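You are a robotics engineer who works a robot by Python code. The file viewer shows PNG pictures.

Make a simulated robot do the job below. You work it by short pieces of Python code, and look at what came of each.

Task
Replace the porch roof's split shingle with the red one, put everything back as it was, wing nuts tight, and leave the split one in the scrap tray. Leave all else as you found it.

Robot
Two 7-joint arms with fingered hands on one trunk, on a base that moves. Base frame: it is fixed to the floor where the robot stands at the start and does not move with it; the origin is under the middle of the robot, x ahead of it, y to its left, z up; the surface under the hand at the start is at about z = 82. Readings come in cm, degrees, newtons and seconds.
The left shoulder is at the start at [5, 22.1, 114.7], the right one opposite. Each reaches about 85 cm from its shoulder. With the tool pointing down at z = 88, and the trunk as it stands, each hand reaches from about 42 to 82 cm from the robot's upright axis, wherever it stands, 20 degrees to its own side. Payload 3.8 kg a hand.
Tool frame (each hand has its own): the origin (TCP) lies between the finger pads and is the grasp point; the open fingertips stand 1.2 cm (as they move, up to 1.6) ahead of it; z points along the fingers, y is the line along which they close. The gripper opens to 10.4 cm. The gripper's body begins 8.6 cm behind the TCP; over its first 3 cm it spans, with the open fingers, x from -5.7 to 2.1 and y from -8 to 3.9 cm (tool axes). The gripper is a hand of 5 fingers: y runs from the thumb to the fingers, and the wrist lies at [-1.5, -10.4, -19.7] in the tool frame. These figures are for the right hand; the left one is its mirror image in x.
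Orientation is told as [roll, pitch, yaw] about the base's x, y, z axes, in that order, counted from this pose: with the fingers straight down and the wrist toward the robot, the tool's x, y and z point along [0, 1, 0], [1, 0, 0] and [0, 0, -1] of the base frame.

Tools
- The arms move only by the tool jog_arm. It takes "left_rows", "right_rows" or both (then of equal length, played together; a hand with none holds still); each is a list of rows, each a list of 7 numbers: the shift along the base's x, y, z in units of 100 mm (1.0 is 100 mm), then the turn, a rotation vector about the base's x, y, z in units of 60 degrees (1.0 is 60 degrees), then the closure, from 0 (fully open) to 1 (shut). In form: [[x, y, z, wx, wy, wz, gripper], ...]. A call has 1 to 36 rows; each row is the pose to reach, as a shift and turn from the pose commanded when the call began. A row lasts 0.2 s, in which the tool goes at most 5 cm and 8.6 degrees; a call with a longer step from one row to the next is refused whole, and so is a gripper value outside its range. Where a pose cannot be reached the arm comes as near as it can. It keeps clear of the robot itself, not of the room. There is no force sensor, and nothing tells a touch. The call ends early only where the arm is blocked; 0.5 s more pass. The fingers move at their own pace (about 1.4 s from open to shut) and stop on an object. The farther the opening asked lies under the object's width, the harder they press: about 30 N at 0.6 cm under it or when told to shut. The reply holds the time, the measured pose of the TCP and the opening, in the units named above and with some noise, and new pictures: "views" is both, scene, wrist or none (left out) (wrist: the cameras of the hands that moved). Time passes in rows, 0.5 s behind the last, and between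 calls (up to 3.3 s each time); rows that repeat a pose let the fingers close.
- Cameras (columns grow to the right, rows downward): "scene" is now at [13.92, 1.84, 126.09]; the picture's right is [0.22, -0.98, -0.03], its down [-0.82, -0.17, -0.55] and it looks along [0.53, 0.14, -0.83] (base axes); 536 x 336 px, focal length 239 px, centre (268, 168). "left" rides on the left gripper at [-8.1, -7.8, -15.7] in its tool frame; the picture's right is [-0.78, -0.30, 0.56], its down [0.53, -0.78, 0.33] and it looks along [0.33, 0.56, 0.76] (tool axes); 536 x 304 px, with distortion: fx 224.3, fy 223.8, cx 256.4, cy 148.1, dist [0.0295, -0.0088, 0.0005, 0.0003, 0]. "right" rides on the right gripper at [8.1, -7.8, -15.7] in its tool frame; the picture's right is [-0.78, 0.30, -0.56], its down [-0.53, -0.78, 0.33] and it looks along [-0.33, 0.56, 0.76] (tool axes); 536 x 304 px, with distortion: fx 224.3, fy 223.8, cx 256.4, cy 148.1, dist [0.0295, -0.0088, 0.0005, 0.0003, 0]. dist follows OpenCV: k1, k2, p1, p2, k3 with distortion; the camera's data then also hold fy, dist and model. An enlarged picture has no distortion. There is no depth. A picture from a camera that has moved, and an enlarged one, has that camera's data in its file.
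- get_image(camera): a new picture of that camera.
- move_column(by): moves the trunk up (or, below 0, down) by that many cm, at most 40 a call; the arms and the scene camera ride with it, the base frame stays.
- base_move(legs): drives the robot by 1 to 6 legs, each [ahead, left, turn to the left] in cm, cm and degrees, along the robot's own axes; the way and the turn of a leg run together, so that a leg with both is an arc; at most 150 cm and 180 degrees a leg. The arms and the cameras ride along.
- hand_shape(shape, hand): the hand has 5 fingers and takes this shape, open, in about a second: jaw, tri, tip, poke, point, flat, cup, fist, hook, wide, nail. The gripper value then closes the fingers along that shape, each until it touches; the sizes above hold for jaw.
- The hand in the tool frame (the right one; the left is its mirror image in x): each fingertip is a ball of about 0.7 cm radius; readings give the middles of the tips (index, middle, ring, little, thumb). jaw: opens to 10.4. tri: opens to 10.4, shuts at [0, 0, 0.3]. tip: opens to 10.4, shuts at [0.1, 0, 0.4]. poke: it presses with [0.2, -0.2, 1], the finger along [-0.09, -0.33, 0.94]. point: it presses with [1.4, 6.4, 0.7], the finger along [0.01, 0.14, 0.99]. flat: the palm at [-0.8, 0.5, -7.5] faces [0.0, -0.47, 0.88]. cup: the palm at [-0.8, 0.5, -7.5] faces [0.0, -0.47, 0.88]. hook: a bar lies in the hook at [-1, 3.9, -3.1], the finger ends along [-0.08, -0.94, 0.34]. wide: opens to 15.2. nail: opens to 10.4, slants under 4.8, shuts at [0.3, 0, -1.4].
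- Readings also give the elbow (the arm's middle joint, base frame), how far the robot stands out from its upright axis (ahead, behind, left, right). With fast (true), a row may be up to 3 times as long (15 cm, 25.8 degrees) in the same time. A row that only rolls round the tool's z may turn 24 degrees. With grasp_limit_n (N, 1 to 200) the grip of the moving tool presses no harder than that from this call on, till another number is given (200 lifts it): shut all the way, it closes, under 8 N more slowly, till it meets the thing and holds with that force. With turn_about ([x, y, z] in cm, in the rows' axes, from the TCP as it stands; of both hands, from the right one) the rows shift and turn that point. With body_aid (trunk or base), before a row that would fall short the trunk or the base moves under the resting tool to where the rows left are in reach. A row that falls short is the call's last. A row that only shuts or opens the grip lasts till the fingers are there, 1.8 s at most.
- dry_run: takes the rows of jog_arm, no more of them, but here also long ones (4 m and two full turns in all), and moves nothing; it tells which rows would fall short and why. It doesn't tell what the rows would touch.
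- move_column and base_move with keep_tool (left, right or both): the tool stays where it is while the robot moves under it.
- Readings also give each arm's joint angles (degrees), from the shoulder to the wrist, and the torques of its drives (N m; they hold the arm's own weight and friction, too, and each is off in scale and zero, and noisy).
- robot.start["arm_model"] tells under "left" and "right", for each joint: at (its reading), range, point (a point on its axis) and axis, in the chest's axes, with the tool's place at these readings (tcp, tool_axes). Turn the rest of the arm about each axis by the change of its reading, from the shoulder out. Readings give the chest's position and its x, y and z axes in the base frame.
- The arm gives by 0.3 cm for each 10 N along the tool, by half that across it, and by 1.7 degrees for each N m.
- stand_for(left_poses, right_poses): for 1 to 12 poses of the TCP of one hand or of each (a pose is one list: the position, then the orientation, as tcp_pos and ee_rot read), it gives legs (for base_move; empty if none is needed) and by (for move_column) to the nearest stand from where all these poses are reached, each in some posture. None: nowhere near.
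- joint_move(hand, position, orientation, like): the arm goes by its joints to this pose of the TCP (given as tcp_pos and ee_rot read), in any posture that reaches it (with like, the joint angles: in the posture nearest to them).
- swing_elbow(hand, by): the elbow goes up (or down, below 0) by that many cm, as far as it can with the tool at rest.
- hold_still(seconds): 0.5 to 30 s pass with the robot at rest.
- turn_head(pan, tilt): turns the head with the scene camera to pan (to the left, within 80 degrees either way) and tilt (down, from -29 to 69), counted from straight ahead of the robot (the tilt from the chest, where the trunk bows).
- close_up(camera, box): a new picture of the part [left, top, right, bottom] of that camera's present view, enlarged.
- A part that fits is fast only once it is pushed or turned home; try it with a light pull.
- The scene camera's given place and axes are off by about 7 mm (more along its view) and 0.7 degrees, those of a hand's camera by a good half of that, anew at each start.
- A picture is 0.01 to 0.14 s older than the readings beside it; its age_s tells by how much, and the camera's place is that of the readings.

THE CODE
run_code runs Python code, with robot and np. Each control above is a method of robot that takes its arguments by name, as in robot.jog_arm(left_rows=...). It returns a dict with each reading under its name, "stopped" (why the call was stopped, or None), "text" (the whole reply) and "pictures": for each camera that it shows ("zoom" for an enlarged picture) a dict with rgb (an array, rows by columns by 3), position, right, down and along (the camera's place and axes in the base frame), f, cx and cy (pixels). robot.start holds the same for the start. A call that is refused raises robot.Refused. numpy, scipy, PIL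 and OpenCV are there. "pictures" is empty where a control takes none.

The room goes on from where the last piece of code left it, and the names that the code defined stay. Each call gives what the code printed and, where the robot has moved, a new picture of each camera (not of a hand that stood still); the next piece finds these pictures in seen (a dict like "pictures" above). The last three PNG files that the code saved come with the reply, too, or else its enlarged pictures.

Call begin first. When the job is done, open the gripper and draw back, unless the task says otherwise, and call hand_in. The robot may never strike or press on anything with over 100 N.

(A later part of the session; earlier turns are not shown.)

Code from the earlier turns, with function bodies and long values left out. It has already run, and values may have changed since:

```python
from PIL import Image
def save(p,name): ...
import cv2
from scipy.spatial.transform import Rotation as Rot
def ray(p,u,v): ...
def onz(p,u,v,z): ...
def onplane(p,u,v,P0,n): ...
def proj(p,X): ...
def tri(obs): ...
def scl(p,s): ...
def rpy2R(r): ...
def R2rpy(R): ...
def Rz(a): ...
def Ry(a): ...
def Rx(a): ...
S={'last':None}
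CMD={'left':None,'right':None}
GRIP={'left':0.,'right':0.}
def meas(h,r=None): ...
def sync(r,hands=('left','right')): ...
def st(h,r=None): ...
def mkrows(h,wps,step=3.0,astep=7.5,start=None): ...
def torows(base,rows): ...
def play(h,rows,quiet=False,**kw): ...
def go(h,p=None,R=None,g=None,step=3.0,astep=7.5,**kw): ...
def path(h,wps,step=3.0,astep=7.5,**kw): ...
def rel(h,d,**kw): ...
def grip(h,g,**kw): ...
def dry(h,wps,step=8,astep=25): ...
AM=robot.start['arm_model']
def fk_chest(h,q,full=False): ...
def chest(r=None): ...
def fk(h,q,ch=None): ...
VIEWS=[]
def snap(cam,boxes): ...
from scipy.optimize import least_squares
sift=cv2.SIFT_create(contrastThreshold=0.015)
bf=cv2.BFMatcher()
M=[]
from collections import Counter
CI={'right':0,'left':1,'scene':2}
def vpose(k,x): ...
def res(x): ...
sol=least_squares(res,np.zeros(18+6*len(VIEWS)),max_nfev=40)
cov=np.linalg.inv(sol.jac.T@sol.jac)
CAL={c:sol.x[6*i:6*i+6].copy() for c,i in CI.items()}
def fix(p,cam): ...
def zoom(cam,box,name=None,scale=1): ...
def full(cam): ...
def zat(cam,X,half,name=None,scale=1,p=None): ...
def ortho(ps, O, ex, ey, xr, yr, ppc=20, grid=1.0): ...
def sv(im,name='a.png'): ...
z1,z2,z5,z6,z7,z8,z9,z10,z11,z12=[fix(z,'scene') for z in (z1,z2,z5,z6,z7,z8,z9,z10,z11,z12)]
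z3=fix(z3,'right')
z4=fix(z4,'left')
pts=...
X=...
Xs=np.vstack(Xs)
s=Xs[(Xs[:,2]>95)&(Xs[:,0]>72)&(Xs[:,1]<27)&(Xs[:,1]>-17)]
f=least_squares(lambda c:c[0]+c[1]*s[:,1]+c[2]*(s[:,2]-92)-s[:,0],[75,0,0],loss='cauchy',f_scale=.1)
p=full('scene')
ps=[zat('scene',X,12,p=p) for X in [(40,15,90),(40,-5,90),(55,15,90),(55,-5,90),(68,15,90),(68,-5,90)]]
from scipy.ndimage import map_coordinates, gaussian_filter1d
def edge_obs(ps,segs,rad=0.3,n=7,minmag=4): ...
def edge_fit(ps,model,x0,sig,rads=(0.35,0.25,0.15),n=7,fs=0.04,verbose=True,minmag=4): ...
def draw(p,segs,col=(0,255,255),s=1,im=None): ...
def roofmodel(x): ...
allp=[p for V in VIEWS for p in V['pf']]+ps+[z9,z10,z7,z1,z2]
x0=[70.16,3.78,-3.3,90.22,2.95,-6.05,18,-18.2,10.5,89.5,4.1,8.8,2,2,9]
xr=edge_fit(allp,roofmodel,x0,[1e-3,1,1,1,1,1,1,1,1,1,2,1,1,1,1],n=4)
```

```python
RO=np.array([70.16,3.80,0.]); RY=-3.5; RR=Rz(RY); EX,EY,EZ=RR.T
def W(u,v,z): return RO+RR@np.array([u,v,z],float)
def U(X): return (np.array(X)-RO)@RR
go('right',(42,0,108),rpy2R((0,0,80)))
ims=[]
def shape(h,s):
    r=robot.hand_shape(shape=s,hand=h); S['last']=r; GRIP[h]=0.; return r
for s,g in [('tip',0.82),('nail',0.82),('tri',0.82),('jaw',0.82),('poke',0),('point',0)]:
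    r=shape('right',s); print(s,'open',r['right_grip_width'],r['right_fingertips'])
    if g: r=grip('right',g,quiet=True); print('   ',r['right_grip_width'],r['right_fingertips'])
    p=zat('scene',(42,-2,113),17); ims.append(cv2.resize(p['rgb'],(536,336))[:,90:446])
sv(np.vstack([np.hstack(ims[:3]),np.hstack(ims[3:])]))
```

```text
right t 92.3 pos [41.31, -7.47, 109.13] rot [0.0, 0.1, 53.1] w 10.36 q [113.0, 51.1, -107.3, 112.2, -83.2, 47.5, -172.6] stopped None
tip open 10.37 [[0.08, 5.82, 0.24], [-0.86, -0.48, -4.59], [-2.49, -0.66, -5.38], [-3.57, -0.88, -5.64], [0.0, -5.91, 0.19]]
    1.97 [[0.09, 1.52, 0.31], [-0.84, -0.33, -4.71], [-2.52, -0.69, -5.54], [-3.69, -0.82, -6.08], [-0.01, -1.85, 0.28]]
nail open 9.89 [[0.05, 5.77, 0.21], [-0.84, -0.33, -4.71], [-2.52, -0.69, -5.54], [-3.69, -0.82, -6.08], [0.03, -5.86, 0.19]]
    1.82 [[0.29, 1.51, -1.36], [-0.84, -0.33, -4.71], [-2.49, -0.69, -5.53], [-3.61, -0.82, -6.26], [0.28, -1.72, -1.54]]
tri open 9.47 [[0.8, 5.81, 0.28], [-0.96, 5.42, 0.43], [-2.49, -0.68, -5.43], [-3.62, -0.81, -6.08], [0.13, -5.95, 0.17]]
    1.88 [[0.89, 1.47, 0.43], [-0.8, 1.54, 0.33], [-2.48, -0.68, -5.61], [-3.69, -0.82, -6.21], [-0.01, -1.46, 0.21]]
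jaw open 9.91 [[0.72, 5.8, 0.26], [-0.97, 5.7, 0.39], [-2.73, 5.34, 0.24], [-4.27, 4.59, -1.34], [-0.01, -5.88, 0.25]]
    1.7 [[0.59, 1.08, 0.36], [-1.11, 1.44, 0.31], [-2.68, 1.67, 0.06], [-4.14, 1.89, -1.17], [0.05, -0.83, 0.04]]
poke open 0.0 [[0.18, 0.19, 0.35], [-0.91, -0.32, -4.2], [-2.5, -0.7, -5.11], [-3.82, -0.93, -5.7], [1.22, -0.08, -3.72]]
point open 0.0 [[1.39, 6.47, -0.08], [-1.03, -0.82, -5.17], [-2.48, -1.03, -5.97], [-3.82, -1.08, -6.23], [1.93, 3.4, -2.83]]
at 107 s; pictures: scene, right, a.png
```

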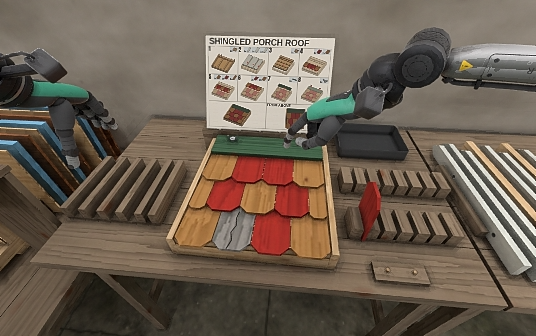

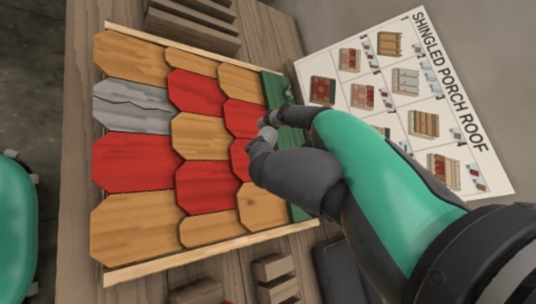

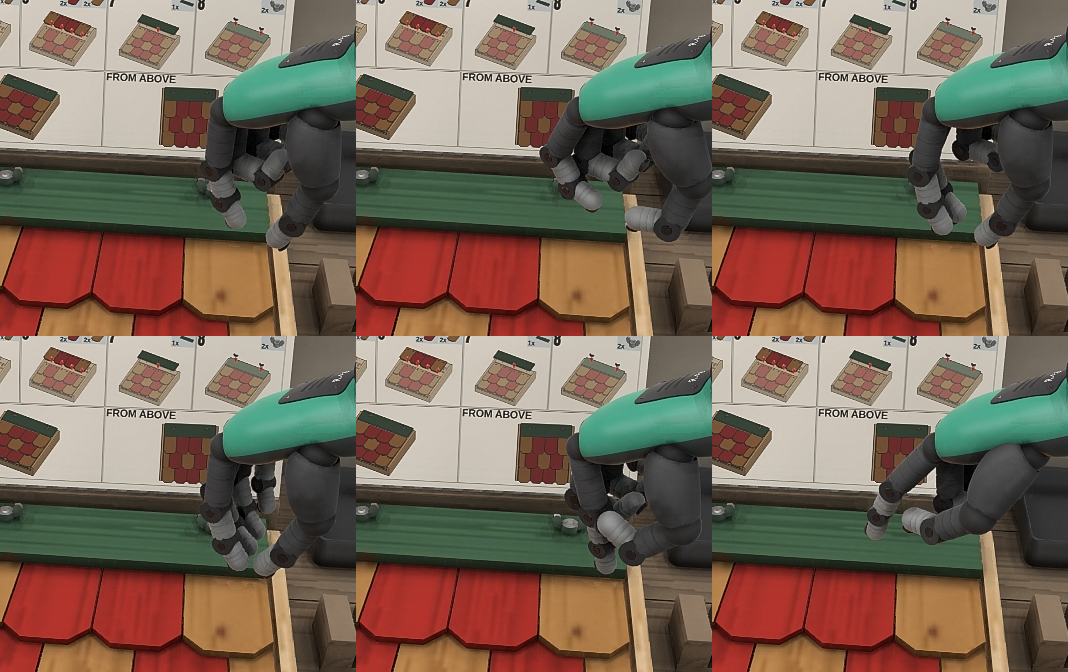

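```python
r=robot.hold_still(seconds=0.5); sync(r)
LIM=np.array(AM['left']['range'])
def ik(h,P,R,q0,ch=None,it=80,center=0.0):
    q=np.array(q0,float); ch=ch or chest()
    for k in range(it):
        p,Rr,pts,axs=fk(h,q,ch); e=np.concatenate([np.array(P)-p,Rot.from_matrix(R@Rr.T).as_rotvec()*25])
        J=np.vstack([np.cross(axs,p-pts).T,axs.T*25])
        Jp=J.T@np.linalg.inv(J@J.T+1.0*np.eye(6)); dq=np.degrees(Jp@e)
        if center:
            m=(q-LIM.mean(1))/((LIM[:,1]-LIM[:,0])/2); N=np.eye(7)-np.linalg.pinv(J)@J; dq+=N@(-center*m**5*20)*(k<it-10)
        dq*=min(1,15/np.abs(dq).max()); q=np.clip(q+dq,LIM[:,0]+1,LIM[:,1]-1)
        if not center and np.abs(e).max()<0.01: break
    return q,float(np.linalg.norm(e))
def play(h,rows,quiet=False,tol=1.0,**kw):
    i=0
    while i<len(rows):
        ch=rows[i:i+36]; k=len(ch)
        for j,(p,R,g) in enumerate(ch):
            if np.degrees(Rot.from_matrix(R@CMD[h][1].T).magnitude())>170: k=j;break
        ch=ch[:k]; i+=k
        r=robot.jog_arm(**{h+'_rows':torows(CMD[h],ch)},**kw); S['last']=r
        GRIP[h]=ch[-1][2]; pm,Rm=meas(h,r)
        head=r['text'].split('time:')[0].strip()
        if head: print('NOTE:',head)
        if r['stopped'] or np.linalg.norm(pm-ch[-1][0])>tol or np.degrees(Rot.from_matrix(Rm@ch[-1][1].T).magnitude())>4*tol:
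            print('SHORT/STOPPED',r['stopped'],'wanted',ch[-1][0],R2rpy(ch[-1][1]),[ (k,v) for k,v in r.items() if k not in robot.start]); CMD[h]=(pm,Rm); st(h); raise RuntimeError('stopped')
        CMD[h]=(ch[-1][0].copy(),ch[-1][1].copy())
    if not quiet: st(h)
    return r
seed=[50,50,-30,110,50,-80,30]
for nm,h,P in [('nutR','right',W(0,-12,92)),('nutL','left',W(0,12,92)),('nutL','right',W(0,12,92))]:
    print(nm,h)
    for yaw in range(-90,121,30):
        y=yaw if h=='right' else -yaw
        q,e=ik(h,P,rpy2R((0,0,y)),seed,center=1); print('  ',y,q.round(0),round(e,1))
```

```text
nutR right
   -90 [ 77. -15. -47.   9.   4. -88. 113.] 11.5
   -60 [ 78. -17. -52.   4.   7. -72.  89.] 7.7
   -30 [ 78. -14. -57.   3.  18. -54.  61.] 3.9
   0 [ 75.  -2. -67.  20.  44. -47.  28.] 2.4
   30 [ 73.   2. -60.  20.  67. -46. -20.] 4.3
   60 [ 71.   4. -50.  23.  76. -58. -57.] 7.3
   90 [ 78.  -1. -47.   8.  80. -73. -92.] 11.5
   120 [  77.    3.  -51.   18.   77.  -91. -109.] 15.7
nutL left
   90 [ 78. -10. -46.   7.   3. -86. 108.] 11.4
   60 [ 79. -11. -51.   3.   7. -68.  84.] 7.1
   30 [ 73.   2. -57.  24.  20. -59.  59.] 3.4
   0 [ 75.   5. -64.  20.  49. -45.  19.] 2.9
   -30 [ 73.   7. -54.  20.  68. -48. -29.] 5.3
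   -60 [ 71.  12. -44.  26.  75. -57. -62.] 7.0
   -90 [ 78.   6. -45.  10.  80. -74. -96.] 11.8
   -120 [  77.    9.  -50.   19.   76.  -94. -114.] 16.7
nutL right
   -90 [ 76. -22. -52.  11.  10. -84. 128.] 21.7
   -60 [ 76. -22. -57.   7.   5. -81. 103.] 24.4
   -30 [ 77. -22. -61.   3.  10. -62.  78.] 21.2
   0 [ 76. -22. -67.   3.  26. -45.  47.] 15.8
   30 [ 77. -12. -90.  25.  67. -33.  18.] 10.2
   60 [ 69. -13. -65.  24.  71. -45. -35.] 15.1
   90 [ 69. -12. -56.  24.  76. -58. -69.] 17.2
   120 [  77.  -19.  -53.    6.   77.  -76. -101.] 22.2
at 108 s; pictures: scene
```

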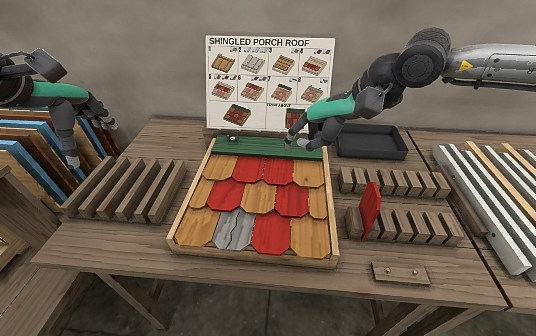

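```python
shape('right','tri')
go('right',(42,-22,118),rpy2R((0,0,10)))
def jmove(h,P,R,like):
    r=robot.joint_move(hand=h,position=[float(x) for x in P],orientation=[float(x) for x in R2rpy(R)],like=[float(x) for x in like]); sync(r,(h,)); st(h); return r
q,e=ik('right',(42,-22,118),rpy2R((0,0,10)),seed); print(q,e)
r=jmove('right',(42,-22,118),rpy2R((0,0,10)),q)
print(robot.stand_for(right_poses=[[*W(0,-12,92),0,0,y] for y in (-30,0,45,90)],left_poses=[[*W(0,12,92),0,0,y] for y in (30,0,-45,-90)]))
r=robot.turn_head(pan=0,tilt=69); S['last']=r; sv(r['pictures']['scene']['rgb'][:8,:8]); pD=fix(r['pictures']['scene'],'scene')
```

```text
right t 110.7 pos [41.83, -22.05, 118.07] rot [0.0, -0.1, 10.1] w 9.8 q [126.5, 68.3, -105.5, 118.5, -95.9, 70.0, -137.5] stopped None
[  59.13   51.43  -27.53  118.29   61.24 -100.26   33.04] 0.000492164375595926
right t 116.2 pos [42.17, -22.05, 118.07] rot [-0.1, -0.2, 10.1] w 9.8 q [70.4, 60.5, -42.0, 118.3, 68.8, -91.3, 37.1] stopped None
{'stopped': None, 'text': 'legs: [[15.0, 0.0, 0.0]]\nby: -20.0', 'legs': [[15.0, 0.0, 0.0]], 'by': -20.0, 'pictures': {}}
at 118 s; pictures: scene, right, a.png
```

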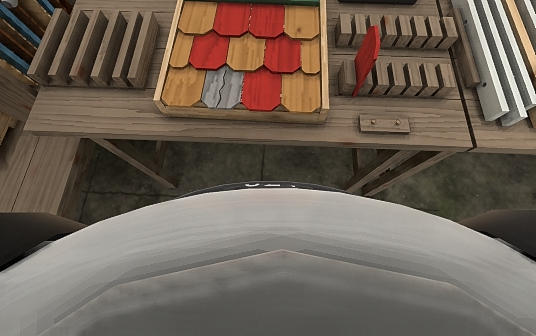

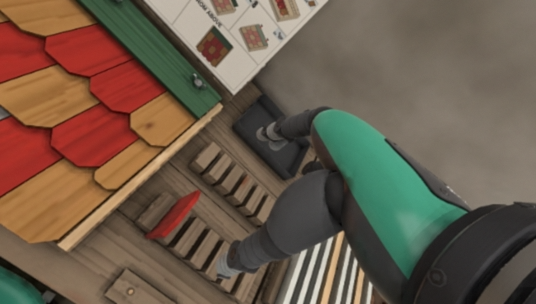

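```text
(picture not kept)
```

```python
r=robot.base_move(legs=[[10,0,0]]); sync(r); print(r['robot x, y, heading'],r['stopped'])
r=robot.move_column(by=-14,keep_tool='both'); sync(r); print(r['text'])
r=robot.turn_head(pan=3,tilt=30); S['last']=r
for nm,h,P in [('nutR','right',W(0,-12,91.5)),('nutL','left',W(0,12,91.5))]:
    print(nm,h)
    for yaw in range(-60,121,30):
        y=yaw if h=='right' else -yaw
        q,e=ik(h,P,rpy2R((0,0,y)),seed,center=1); print('  ',y,q.round(0),round(e,1))
p=full('scene'); a=zat('scene',W(0,12,91),3,p=p); b=zat('scene',W(0,-12,91),3,p=p); sv(np.hstack([a['rgb'],b['rgb']]))
```

```text
[4.99, 0.12, -0.2] None
time: 122.5
left_tcp_pos: [49.79, 34.97, 112.09]
left_ee_rot: [0.0, -0.4, -0.1]
left_grip_width: 10.36
left_shape: jaw
left_fingertips: [[-0.65, 5.74, 0.32], [1.05, 5.92, 0.37], [2.82, 5.93, 0.01], [4.28, 5.73, -2.0], [-0.01, -5.94, 0.15]]
left_joint angles: [77.4, 77.4, -23.0, 115.6, 82.8, -100.5, 30.3]
left_joint torques: [8.35, 5.29, 5.8, -0.66, -0.27, 0.79, 0.09]
left_elbow: [19.42, 50.7, 109.94]
right_tcp_pos: [51.92, -21.87, 118.06]
right_ee_rot: [-0.1, 0.0, 10.2]
right_grip_width: 9.8
right_shape: tri
right_fingertips: [[0.89, 5.92, 0.31], [-0.84, 5.88, 0.39], [-2.52, -0.73, -5.62], [-3.67, -0.81, -6.13], [0.0, -5.94, 0.12]]
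right_joint angles: [100.1, 49.4, -36.1, 108.0, 77.3, -114.0, 36.8]
right_joint torques: [14.1, 0.51, 3.64, -1.29, -0.47, 0.7, 0.04]
right_elbow: [31.83, -43.26, 112.16]
trunk travel left (down, up): [-18.5, 27.2]
robot x, y, heading: [4.97, 0.12, -0.2]
stands out: [54.9, 35.2, 57.6, 51.2]
chest position: [7.53, 0.02, 110.78]
chest axes: [[0.981, 0.0, -0.1941], [0.0, 1.0, 0.0], [0.1941, 0.0, 0.981]]
head pan, tilt: [0.0, 68.6]
nutR right
   -60 [ 110.    9. -102.   63.   68.  -99.  111.] 0.0
   -30 [104.  22. -92.  80.  56. -88.  88.] 0.0
   0 [ 93.  31. -78.  87.  52. -77.  56.] 0.0
   30 [ 86.  33. -66.  84.  65. -68.  17.] 0.0
   60 [ 85.  29. -61.  70.  85. -71. -26.] 0.0
   90 [ 91.  18. -61.  45.  98. -86. -66.] 0.0
   120 [ 102.   -3.  -54.    3.   88. -105. -109.] 2.2
nutL left
   60 [108.  20. -99.  67.  63. -97. 106.] 0.0
   30 [100.  32. -87.  82.  52. -86.  80.] 0.0
   0 [ 89.  39. -71.  87.  53. -74.  47.] 0.0
   -30 [ 83.  39. -61.  81.  69. -68.   6.] 0.0
   -60 [ 85.  33. -57.  64.  88. -74. -36.] 0.0
   -90 [ 93.  19. -59.  33.  98. -91. -77.] 0.0
   -120 [ 102.    3.  -54.    3.   86. -108. -114.] 3.3
at 124 s; pictures: scene, right, left, a.png
```

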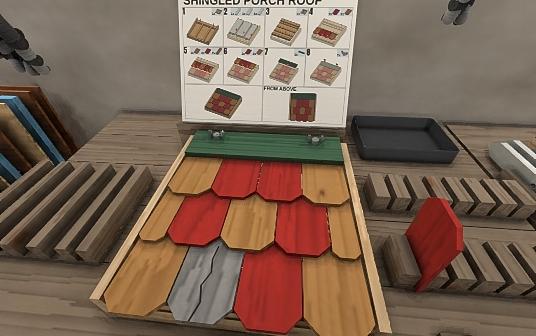

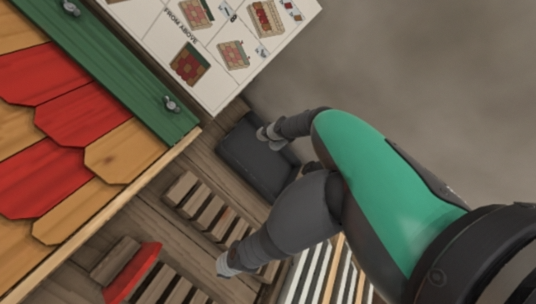

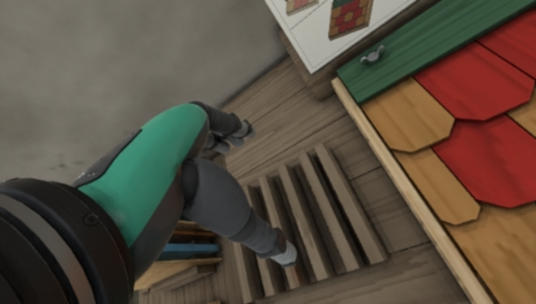

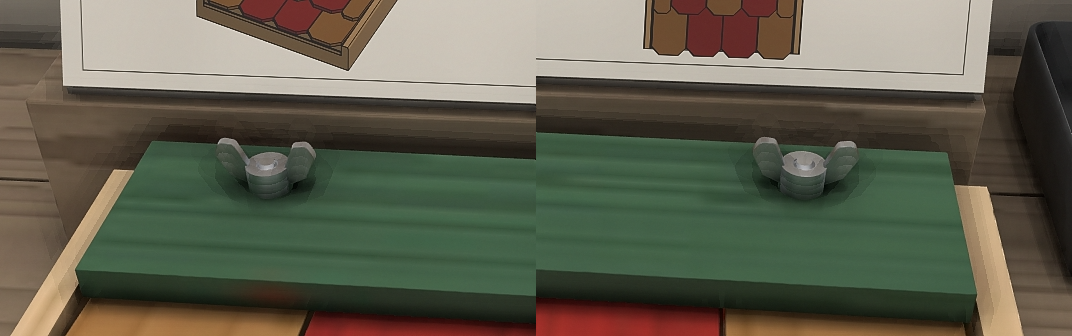

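```python
def roofcheck(ps,rows=True):
    def m(d):
        x=xr.copy(); x[0]+=d[0]; x[1]+=d[1]; x[2]+=d[2]; x[3]+=d[3]; x[9]+=d[3]; return roofmodel(x)
    return edge_fit(ps,m,[0,0,0,0],[1,1,1,0.2],n=4)
p=full('scene'); ps=[zat('scene',W(*X),13,p=p) for X in [(-28,0,90),(-10,9,90),(-10,-9,90)]]
roofcheck(ps)
NR=W(0,-12,0); NL=W(0,12,0)
def at(P,z): return np.array([P[0],P[1],z],float)
path('right',[((60,-12,104),rpy2R((0,0,RY)),0.68),(at(NR,97),None,None)])
print(S['last']['right_fingertips'])
n1=zat('right',at(NR,92),3,'a.png',2)
pr=full('right'); roofcheck([zat('right',W(-10,-3,90),13,p=pr)]+ps)
```

```text
n 208 med 0.008 inl 0.99 x [-0.03  0.02  0.   -0.06] sd [0.01 0.01 0.02 0.01]
right t 127.0 pos [69.51, -8.21, 96.91] rot [0.0, -0.1, -3.5] w 3.49 q [92.5, 27.5, -68.1, 84.9, 49.7, -86.0, 54.5] stopped None
[[0.81, 2.4, 0.38], [-0.82, 2.42, 0.46], [-2.52, -0.7, -5.57], [-3.58, -0.78, -6.19], [0.01, -2.46, 0.36]]
n 216 med 0.009 inl 0.97 x [-0.03  0.01  0.   -0.06] sd [0.01 0.01 0.02 0.01]
at 127 s; pictures: scene, right, a.png
```

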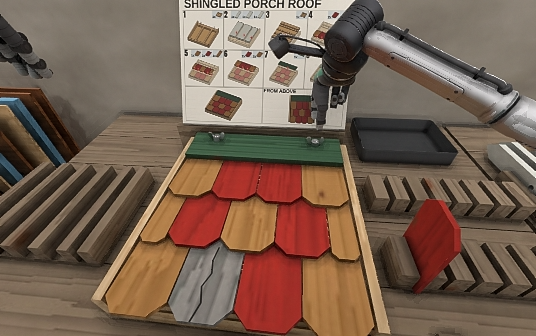

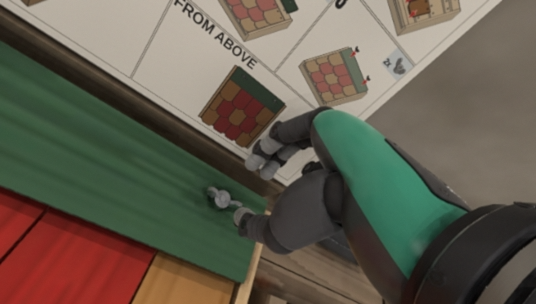

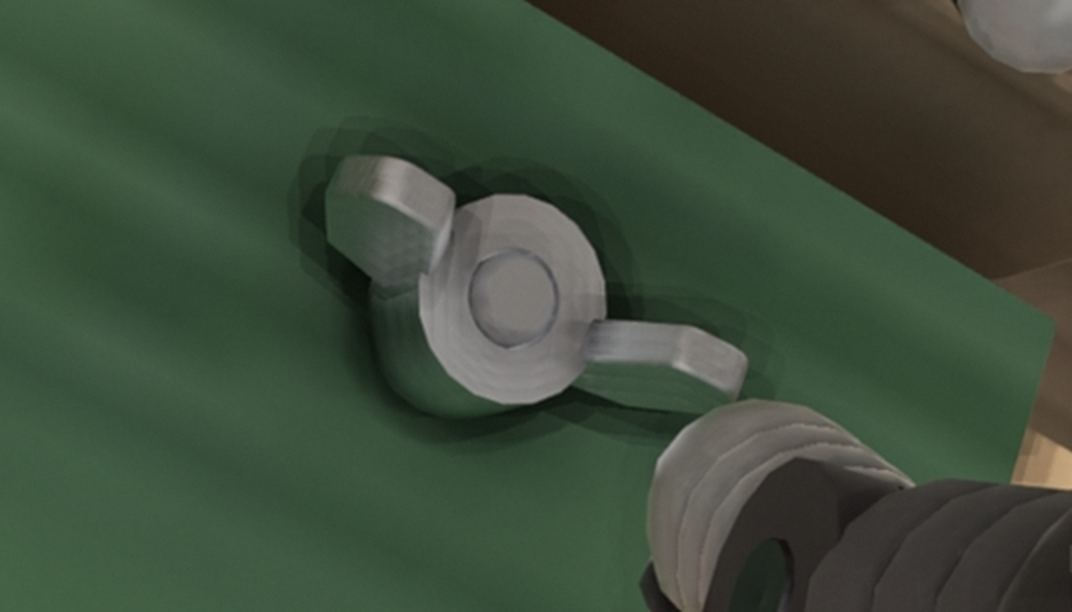

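```python
print(tri([(n1,513,298),(b,804-536,160)]), U(onz(n1,513,298,91.35)))
print('wing tips',tri([(n1,378,175),(b,764-536,139)]),tri([(n1,695,345),(b,848-536,142)]))
def Y(a): return rpy2R((0,0,a))
def tq(h): print('   tq',S['last'][h+'_joint torques'],'tips',S['last'][h+'_fingertips'])
path('right',[(at(NR,94),Y(RY-10),0.68),(at(NR,91.6),None,None)],step=1.0); tq('right')
grip('right',1.0,grasp_limit_n=25); tq('right')
a1=zat('right',at(NR,91.5),3)
go('right',None,Y(RY+20),astep=4); tq('right')
a2=zat('right',at(NR,91.5),3)
a3=zat('scene',at(NR,91.5),3)
sv(np.hstack([a1['rgb'],a2['rgb']])); save(a3,'b.png')
```

```text
(array([69.63, -8.21, 91.38]), [0.02, 0.02]) [  0.22 -12.05  91.35]
wing tips (array([69.83, -6.5 , 92.16]), [0.07, 0.07]) (array([69.71, -9.75, 92.15]), [0.08, 0.08])
right t 128.5 pos [69.43, -8.25, 91.41] rot [0.1, 0.0, -13.6] w 3.49 q [87.9, 25.9, -70.9, 84.9, 42.5, -87.4, 66.4] stopped None
   tq [21.0, 0.49, 5.4, 1.25, -0.77, 0.32, 0.09] tips [[0.81, 2.4, 0.38], [-0.82, 2.42, 0.46], [-2.52, -0.7, -5.57], [-3.58, -0.78, -6.19], [0.01, -2.46, 0.36]]
right t 130.5 pos [69.46, -8.3, 91.34] rot [0.1, -0.1, -13.5] w 0.88 q [87.9, 25.9, -70.9, 84.9, 42.5, -87.3, 66.3] stopped None
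   tq [20.77, 0.55, 5.08, 0.88, -0.59, -0.27, 0.02] tips [[0.9, 1.02, 0.42], [-1.04, 0.84, 0.38], [-2.54, -0.69, -6.09], [-3.61, -0.79, -6.67], [-0.02, -1.28, 0.09]]
right t 132.6 pos [69.57, -8.75, 91.51] rot [0.2, -0.2, 16.2] w 0.61 q [86.9, 32.7, -68.6, 86.1, 56.3, -71.4, 34.8] stopped None
   tq [21.14, -2.04, 5.86, 2.1, -0.12, 1.19, 0.24] tips [[0.55, 1.29, 0.32], [-0.71, 0.43, 0.37], [-2.5, -0.39, -6.42], [-3.69, -0.63, -7.01], [0.24, -1.29, 0.15]]
at 133 s; pictures: scene, right, a.png, b.png
```

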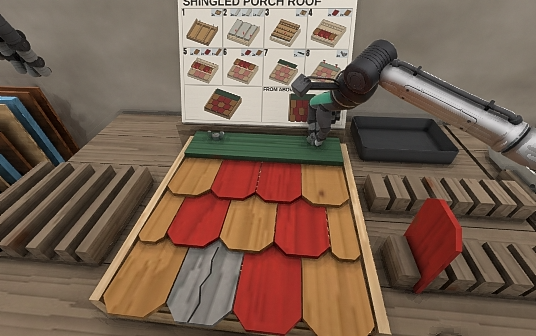

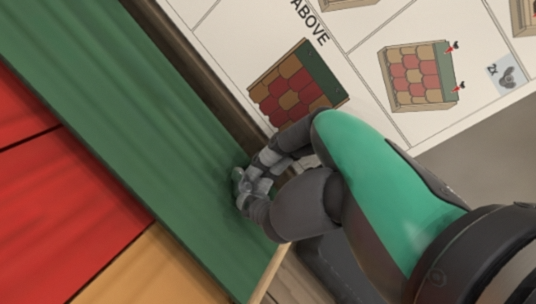

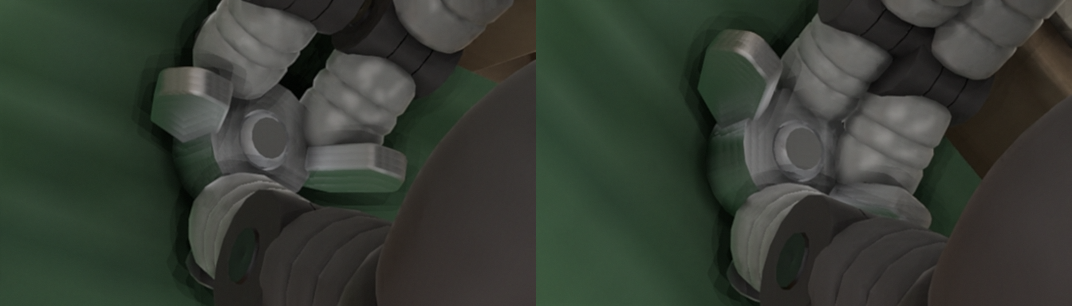

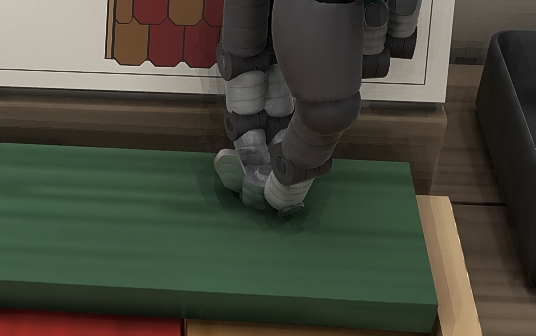

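```python
go('right',None,Y(RY+35),astep=4); tq('right')
a1=zat('right',at(NR,91.5),3)
go('right',None,Y(RY+50),astep=4); tq('right')
a2=zat('right',at(NR,91.5),3)
sv(np.hstack([ortho(a,W(0,-12,92),EX,EY,(-3,3),(-3,3),ppc=60) for a in (n1,a1,a2)]))
```

```text
right t 134.0 pos [69.84, -8.64, 91.81] rot [-0.3, -0.1, 31.1] w 0.17 q [86.3, 33.1, -66.2, 82.3, 66.0, -67.4, 14.5] stopped None
   tq [16.34, -3.25, 3.28, 3.52, 1.44, -0.33, 0.27] tips [[1.24, 1.0, 0.41], [-0.76, 0.61, 0.45], [-2.5, -0.39, -6.42], [-3.69, -0.63, -7.01], [-0.23, -0.37, -0.12]]
right t 135.1 pos [69.89, -8.47, 91.84] rot [-0.4, -0.2, 46.1] w 0.04 q [85.7, 31.6, -63.5, 76.5, 76.3, -67.1, -7.0] stopped None
   tq [15.81, -1.75, 3.59, 3.05, 1.49, -0.9, 0.29] tips [[1.16, 0.88, 0.35], [-0.75, 0.56, 0.54], [-2.5, -0.39, -6.42], [-3.69, -0.63, -7.01], [-0.26, -0.37, 0.01]]
at 135 s; pictures: scene, right, a.png
```

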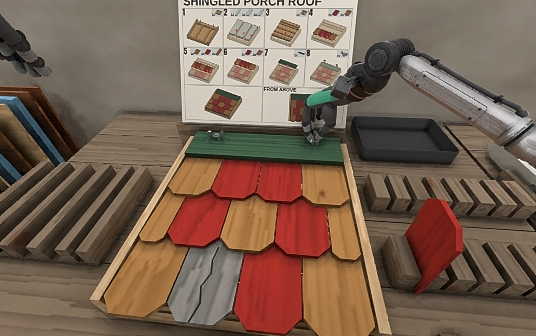

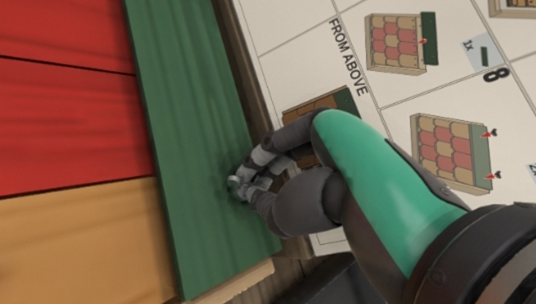

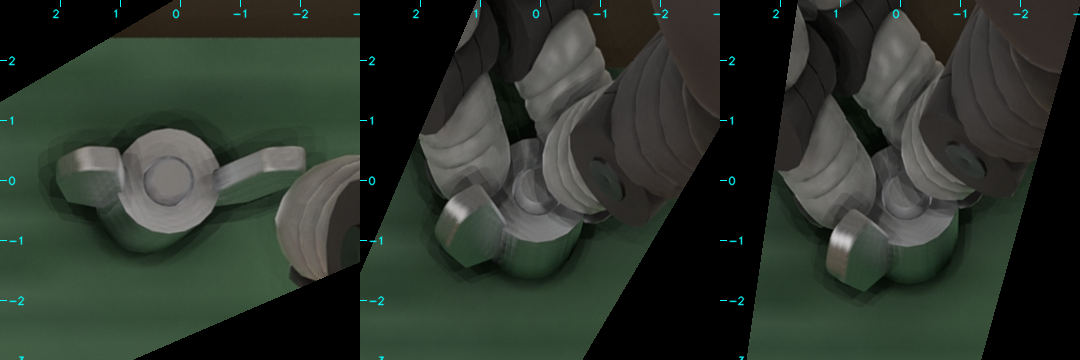

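```python
grip('right',0.7); 
go('right',at(NR,96),None,step=1.5); go('right',None,Y(RY)); tq('right')
n2=zat('right',at(NR,92),3)
p=full('scene'); ps=[zat('scene',W(*X),13,p=p) for X in [(-28,0,90),(-10,9,90)]]; roofcheck(ps)
b2=zat('scene',W(0,-12,91),3,p=p)
sv(np.hstack([ortho(a,W(0,-12,92),EX,EY,(-3,3),(-3,3),ppc=56) for a in (n1,n2)]+[b2['rgb'][:,100:436]]))
```

```text
right t 136.8 pos [69.5, -8.43, 91.41] rot [-0.1, 0.0, 46.3] w 3.16 q [85.2, 31.9, -63.5, 77.0, 76.6, -67.1, -6.9] stopped None
right t 137.9 pos [69.47, -8.39, 95.97] rot [-0.1, 0.0, 46.3] w 3.14 q [89.7, 31.4, -63.0, 76.2, 78.8, -70.9, -6.2] stopped None
right t 139.9 pos [69.61, -8.3, 95.95] rot [0.2, -0.1, -3.7] w 3.14 q [93.2, 28.3, -70.5, 85.4, 50.6, -84.2, 55.9] stopped None
   tq [21.07, 0.49, 5.26, 0.59, -0.57, 0.37, -0.02] tips [[0.94, 2.23, 0.37], [-0.87, 2.3, 0.49], [-2.48, -0.72, -5.57], [-3.62, -0.82, -6.14], [-0.03, -2.46, 0.28]]
n 153 med 0.011 inl 0.99 x [-0.02  0.01 -0.01 -0.05] sd [0.02 0.01 0.03 0.02]
at 140 s; pictures: scene, right, a.png
```

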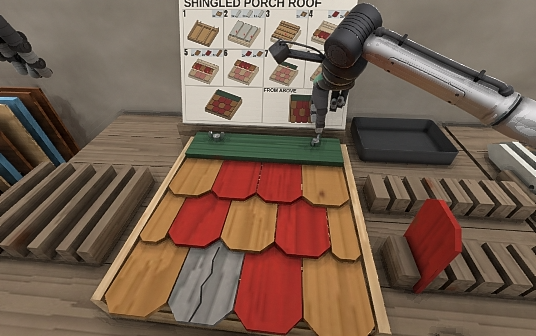

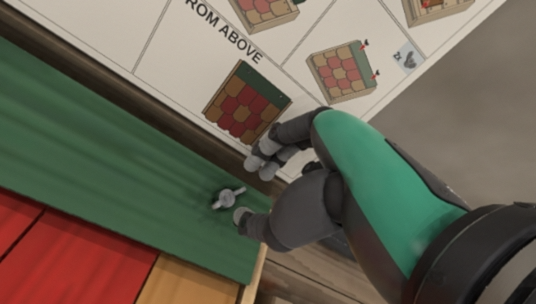

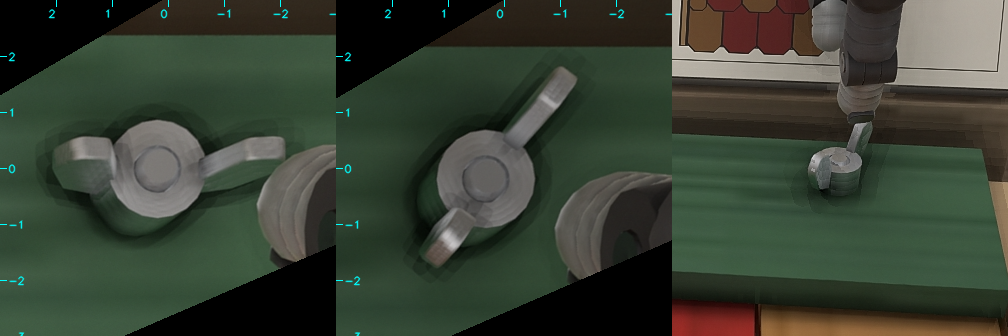

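```python
go('right',at(NR,99)+[-3,0,0],None)
shape('right','poke'); r=robot.hold_still(seconds=0.6); S['last']=r; tq('right')
POKE={'right':np.array([0.18,0.19,0.35]),'left':np.array([-0.18,0.19,0.35])}
RP={'right':rpy2R((0,-17,RY)),'left':rpy2R((0,-17,RY))}
ZB=90.15
def ballpose(h,N,phi,r,z):
    a=np.radians(phi); B=at(N,z)+r*(np.cos(a)*EX+np.sin(a)*EY); return B-RP[h]@POKE[h]
def spin(h,N,ph0,ph1,z0,z1,r=1.65,dph=15):
    path(h,[(ballpose(h,N,ph0,r,max(z0,z1)+3),RP[h]),(ballpose(h,N,ph0,r,z0),None)],step=1.5,quiet=True)
    n=int(np.ceil(abs(ph1-ph0)/dph))
    rows=[(ballpose(h,N,ph0+(ph1-ph0)*i/n,r,z0+(z1-z0)*i/n),RP[h],GRIP[h]) for i in range(1,n+1)]
    play(h,rows); tq(h)
    back=ph1-np.sign(ph1-ph0)*25
    path(h,[(ballpose(h,N,back,r,z1),None),(ballpose(h,N,back,r,z1+3),None),(at(N,97)+[0,0,0],None)],step=1.0,quiet=True)
def nutpic(h,N,z=92,name='a.png'):
    n=zat(h,at(N,z),3); b=zat('scene',at(N,z-0.5),3)
    sv(np.hstack([ortho(n,at(N,z),EX,EY,(-3,3),(-3,3),ppc=56),n['rgb'][:,100:436].repeat(1,0)[np.r_[0:306,[305]*30]],b['rgb'][:,100:436]]),name); return n,b
spin('right',NR,70,120+360,ZB+1.85,ZB+2.05)
n3,b3=nutpic('right',NR)
```

```text
right t 140.6 pos [66.37, -8.43, 98.92] rot [0.2, -0.2, -3.5] w 3.14 q [94.5, 31.0, -68.3, 93.0, 52.4, -89.7, 58.2] stopped None
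   tq [20.19, -0.11, 5.49, 0.0, -0.65, 0.37, 0.06] tips [[0.23, 0.07, 0.26], [-0.92, -0.24, -4.68], [-2.52, -0.68, -5.46], [-3.66, -0.89, -6.05], [0.62, -0.31, -3.99]]
right t 150.9 pos [68.49, -7.06, 92.57] rot [0.1, -16.9, -3.4] w 0.01 q [87.3, 34.1, -77.2, 101.6, 29.2, -77.6, 71.6] stopped None
   tq [19.04, 0.31, 5.65, 0.4, -0.66, -0.11, -0.11] tips [[0.17, -0.08, 0.29], [-0.92, -0.24, -4.68], [-2.52, -0.68, -5.46], [-3.66, -0.89, -6.05], [0.62, -0.31, -3.99]]
at 153 s; pictures: scene, right, a.png
```

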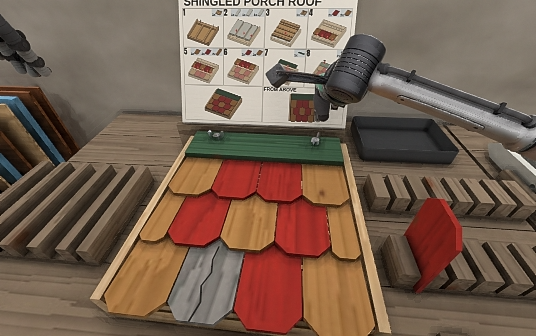

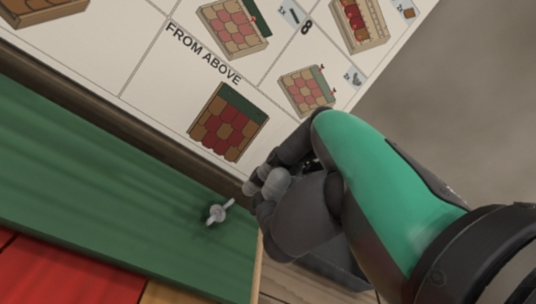

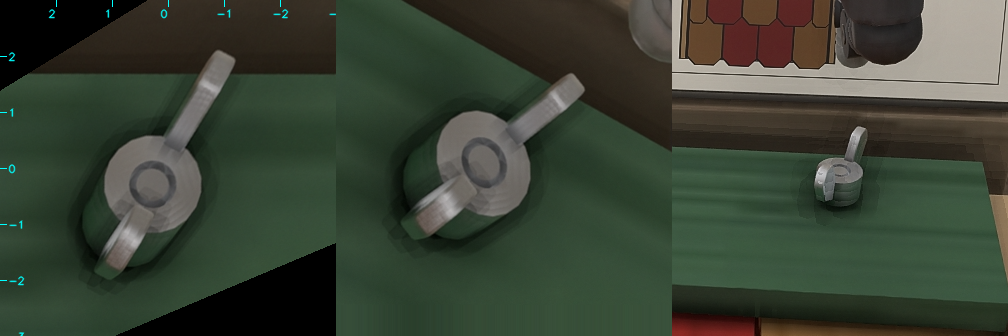

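```python
print(tri([(n3,484-236,162),(b3,838-572,168)]))
def sideview(b,N,ppc=80):
    o=np.array(b['position']); d=at(N,0)-at(o,0); d/=np.linalg.norm(d)
    return ortho(b,at(N,0),EZ,np.cross(EZ,d),(89.3,94.3),(-2.5,2.5),ppc=ppc,grid=0.5)
sv(np.hstack([sideview(x,NR,70) for x in (b,b2,b3)]))
```

```text
(array([69.47, -8.11, 91.51]), [0.01, 0.01])
at 153 s; pictures: a.png
```

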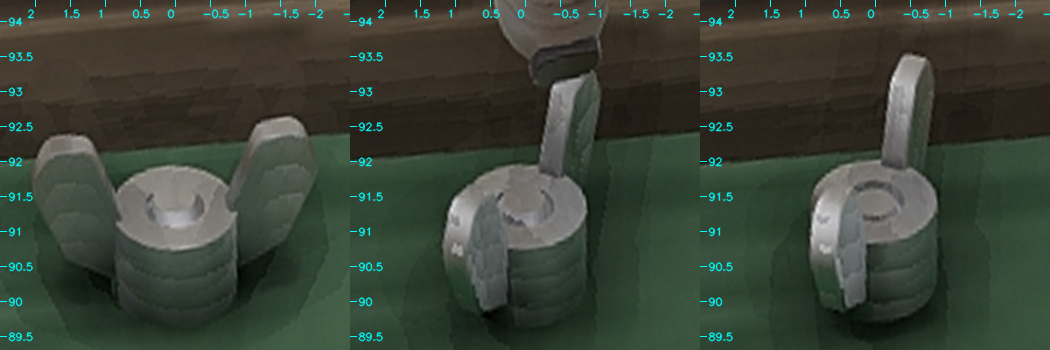

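```python
spin('right',NR,90,120+720,ZB+1.95,ZB+2.2,dph=20)
n4,b4=nutpic('right',NR)
sv(np.hstack([sideview(x,NR,70) for x in (b3,b4)]+[ortho(n4,at(NR,92),EX,EY,(-2.5,2.5),(-2.5,2.5),ppc=70)]))
```

```text
right t 163.1 pos [68.52, -6.95, 92.43] rot [0.1, -16.8, -3.4] w 0.01 q [87.3, 33.9, -76.9, 101.5, 29.2, -77.8, 71.5] stopped None
   tq [18.66, 1.22, 5.52, 0.62, -0.63, -0.15, -0.06] tips [[0.31, -0.18, 0.34], [-0.92, -0.24, -4.68], [-2.52, -0.68, -5.46], [-3.66, -0.89, -6.05], [0.62, -0.31, -3.99]]
at 165 s; pictures: scene, a.png
```

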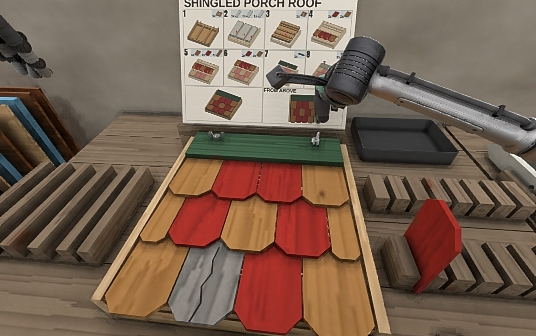

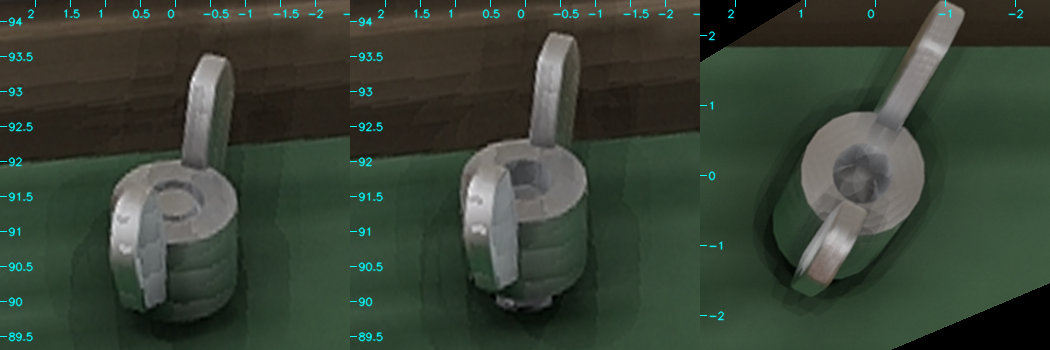

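```python
spin('right',NR,90,120+720,ZB+2.2,ZB+2.45,dph=20)
n5,b5=nutpic('right',NR)
sv(np.hstack([sideview(x,NR,70) for x in (b4,b5)]+[ortho(n5,at(NR,92),EX,EY,(-2.5,2.5),(-2.5,2.5),ppc=70)]))
```

```text
right t 174.6 pos [68.35, -6.93, 92.8] rot [0.1, -16.9, -3.5] w 0.01 q [87.4, 34.0, -76.5, 101.9, 29.4, -78.2, 71.2] stopped None
   tq [19.43, 0.77, 5.75, 0.5, -0.78, 0.23, -0.02] tips [[0.33, 0.13, 0.32], [-0.92, -0.24, -4.68], [-2.52, -0.68, -5.46], [-3.66, -0.89, -6.05], [0.62, -0.31, -3.99]]
at 176 s; pictures: scene, a.png
```

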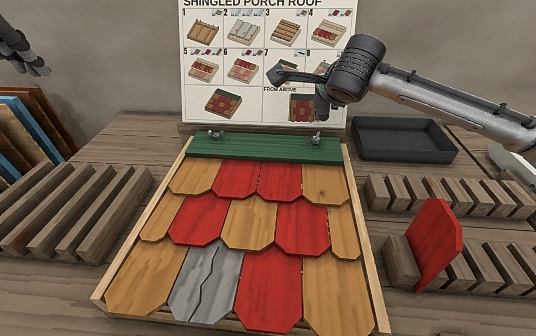

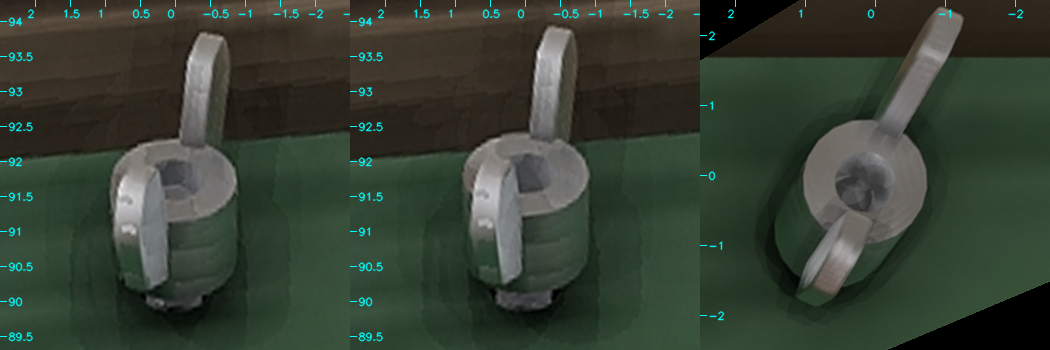

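```python
spin('right',NR,100,242,ZB+2.3,ZB+2.3,dph=20)
path('right',[(at(NR,98)+[-1,0,0],Y(RY))],quiet=True); shape('right','tri'); go('right',at(NR,97),None,0.7)
n6,b6=nutpic('right',NR)
print('pin1',tri([(z5,430,558),(z11,650,577)]),'pin2',onz(z5,556,573,83.87), 'board',[onz(z5,*uv,82.9) for uv in [(358,515),(603,540),(624,634),(367,601)]])
for yaw in (-30,0,30,60,90):
    q,e=ik('right',(31.2,-25.8,84),Y(yaw),seed,center=1); print(yaw,q.round(0),round(e,1))
```

```text
right t 179.5 pos [68.36, -9.98, 92.61] rot [0.1, -16.8, -3.5] w 0.01 q [86.6, 39.1, -76.0, 104.3, 30.4, -76.0, 69.9] stopped None
   tq [18.44, 0.89, 5.76, 0.46, -0.87, 0.38, 0.05] tips [[0.33, 0.13, 0.32], [-0.92, -0.24, -4.68], [-2.52, -0.68, -5.46], [-3.66, -0.89, -6.05], [0.62, -0.31, -3.99]]
right t 184.2 pos [69.47, -8.39, 97.02] rot [0.0, 0.3, -3.5] w 5.62 q [94.4, 28.0, -70.1, 84.9, 51.7, -85.3, 55.1] stopped None
pin1 (array([ 31.16, -25.83,  83.87]), [0.05, 0.05]) pin2 [ 30.92 -31.78  83.87] board [array([ 33.53, -23.04,  82.9 ]), array([ 33.19, -35.18,  82.9 ]), array([ 28.55, -34.75,  82.9 ]), array([ 29.16, -22.67,  82.9 ])]
-30 [ 68. 146. -90. 143.  28. -56.  91.] 38.6
0 [ 64. 146. -88. 143.  38. -28.  58.] 29.9
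30 [ 36. 146. -62. 143.  45.   1.  44.] 20.2
60 [ 76. 124. -88. 143. 109. -40. -48.] 7.2
90 [ 74. 110. -82. 141. 120. -57. -74.] 0.0
at 184 s; pictures: scene, right, a.png
```

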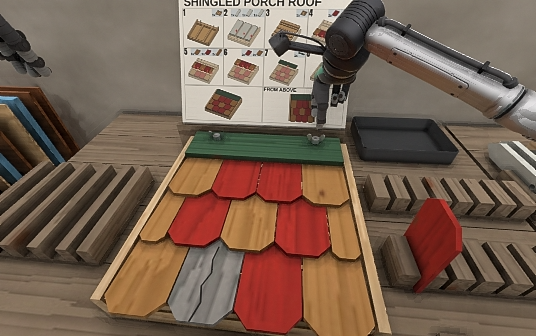

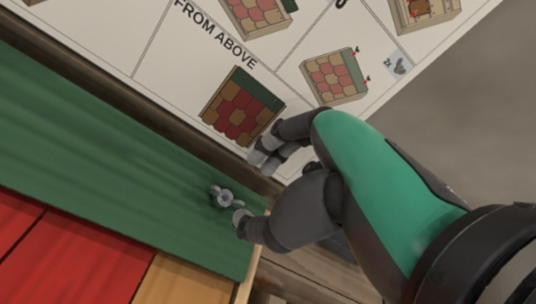

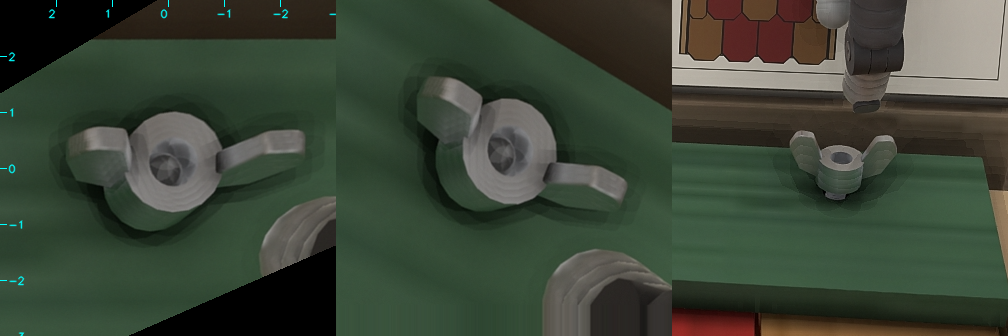

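```python
go('right',at(NR,91.6)+[0,0.15,0],None,step=1.2); tq('right')
grip('right',1.0,grasp_limit_n=8); tq('right')
a1=zat('right',at(NR,91.5),3)
rel('right',(0,0,0.5),step=0.25); tq('right')
b7=zat('scene',at(NR,91.5),3)
a2=zat('right',at(NR,92),3)
sv(np.hstack([a1['rgb'][:,90:446],a2['rgb'][:,90:446],b7['rgb'][:306,90:446]]))
```

```text
right t 186.2 pos [69.45, -8.23, 91.55] rot [0.1, 0.2, -3.5] w 3.13 q [90.0, 29.1, -73.2, 86.3, 48.3, -80.5, 57.9] stopped None
   tq [20.64, 0.66, 5.54, 0.81, -0.72, 0.43, 0.06] tips [[0.84, 2.31, 0.36], [-0.89, 2.18, 0.36], [-2.52, -0.68, -5.46], [-3.65, -0.8, -6.12], [0.06, -2.33, 0.28]]
right t 187.5 pos [69.45, -8.23, 91.56] rot [0.0, 0.2, -3.5] w 1.27 q [90.0, 29.1, -73.2, 86.3, 48.3, -80.5, 57.9] stopped None
   tq [20.62, 0.28, 5.62, 1.0, -0.6, 0.32, 0.07] tips [[0.91, 1.25, 0.41], [-0.97, 1.03, 0.43], [-2.48, -0.69, -5.85], [-3.72, -0.76, -6.43], [0.0, -1.41, 0.19]]
right t 188.3 pos [69.45, -8.17, 91.93] rot [0.0, 0.2, -3.5] w 0.97 q [90.4, 29.0, -72.8, 86.2, 48.6, -81.0, 57.7] stopped None
   tq [21.5, -0.01, 5.65, 1.11, -0.41, 0.35, 0.04] tips [[0.91, 1.25, 0.41], [-0.91, 1.12, 0.42], [-2.5, -0.66, -6.42], [-3.71, -0.6, -6.94], [0.0, -1.5, 0.31]]
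at 188 s; pictures: scene, right, a.png
```

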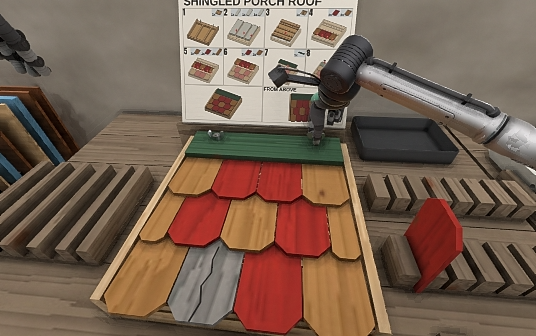

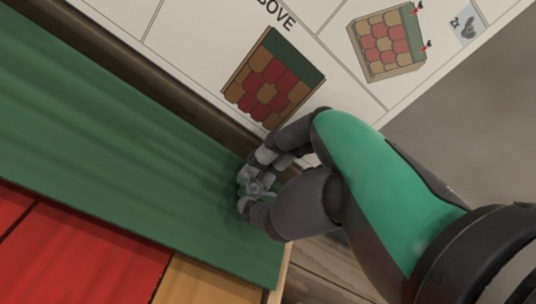

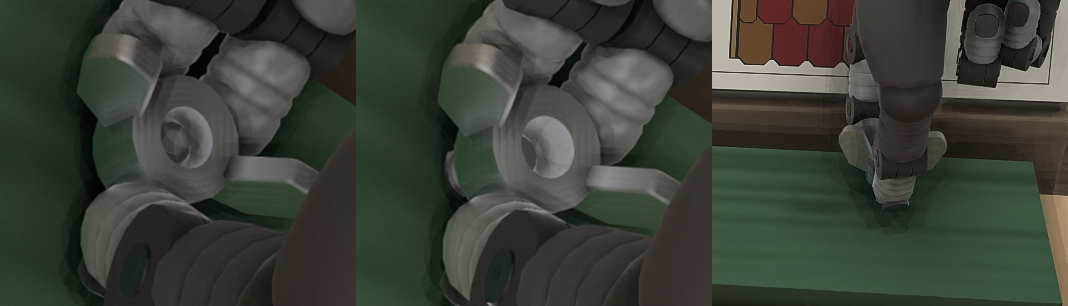

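```python
NUTGRIP_R=(CMD['right'][0]-[0,0,0.5]).copy()
rel('right',(0,0,1.5),step=0.4,quiet=True); rel('right',(0,0,3),step=1); tq('right')
b7=zat('scene',at(NR,93.5),3)
a2=zat('right',CMD['right'][0]+[0,0,-1],4)
sv(np.hstack([a2['rgb'],b7['rgb'][:306]]))
```

```text
right t 190.6 pos [69.38, -8.15, 96.44] rot [0.0, 0.2, -3.5] w 1.01 q [94.9, 28.1, -71.4, 85.0, 52.1, -84.5, 55.9] stopped None
   tq [21.74, -0.17, 5.43, 0.11, -0.67, 0.36, 0.09] tips [[0.91, 1.25, 0.41], [-0.91, 1.06, 0.34], [-2.49, -0.57, -6.48], [-3.64, -0.6, -7.0], [0.11, -1.43, 0.27]]
at 191 s; pictures: scene, right, a.png
```

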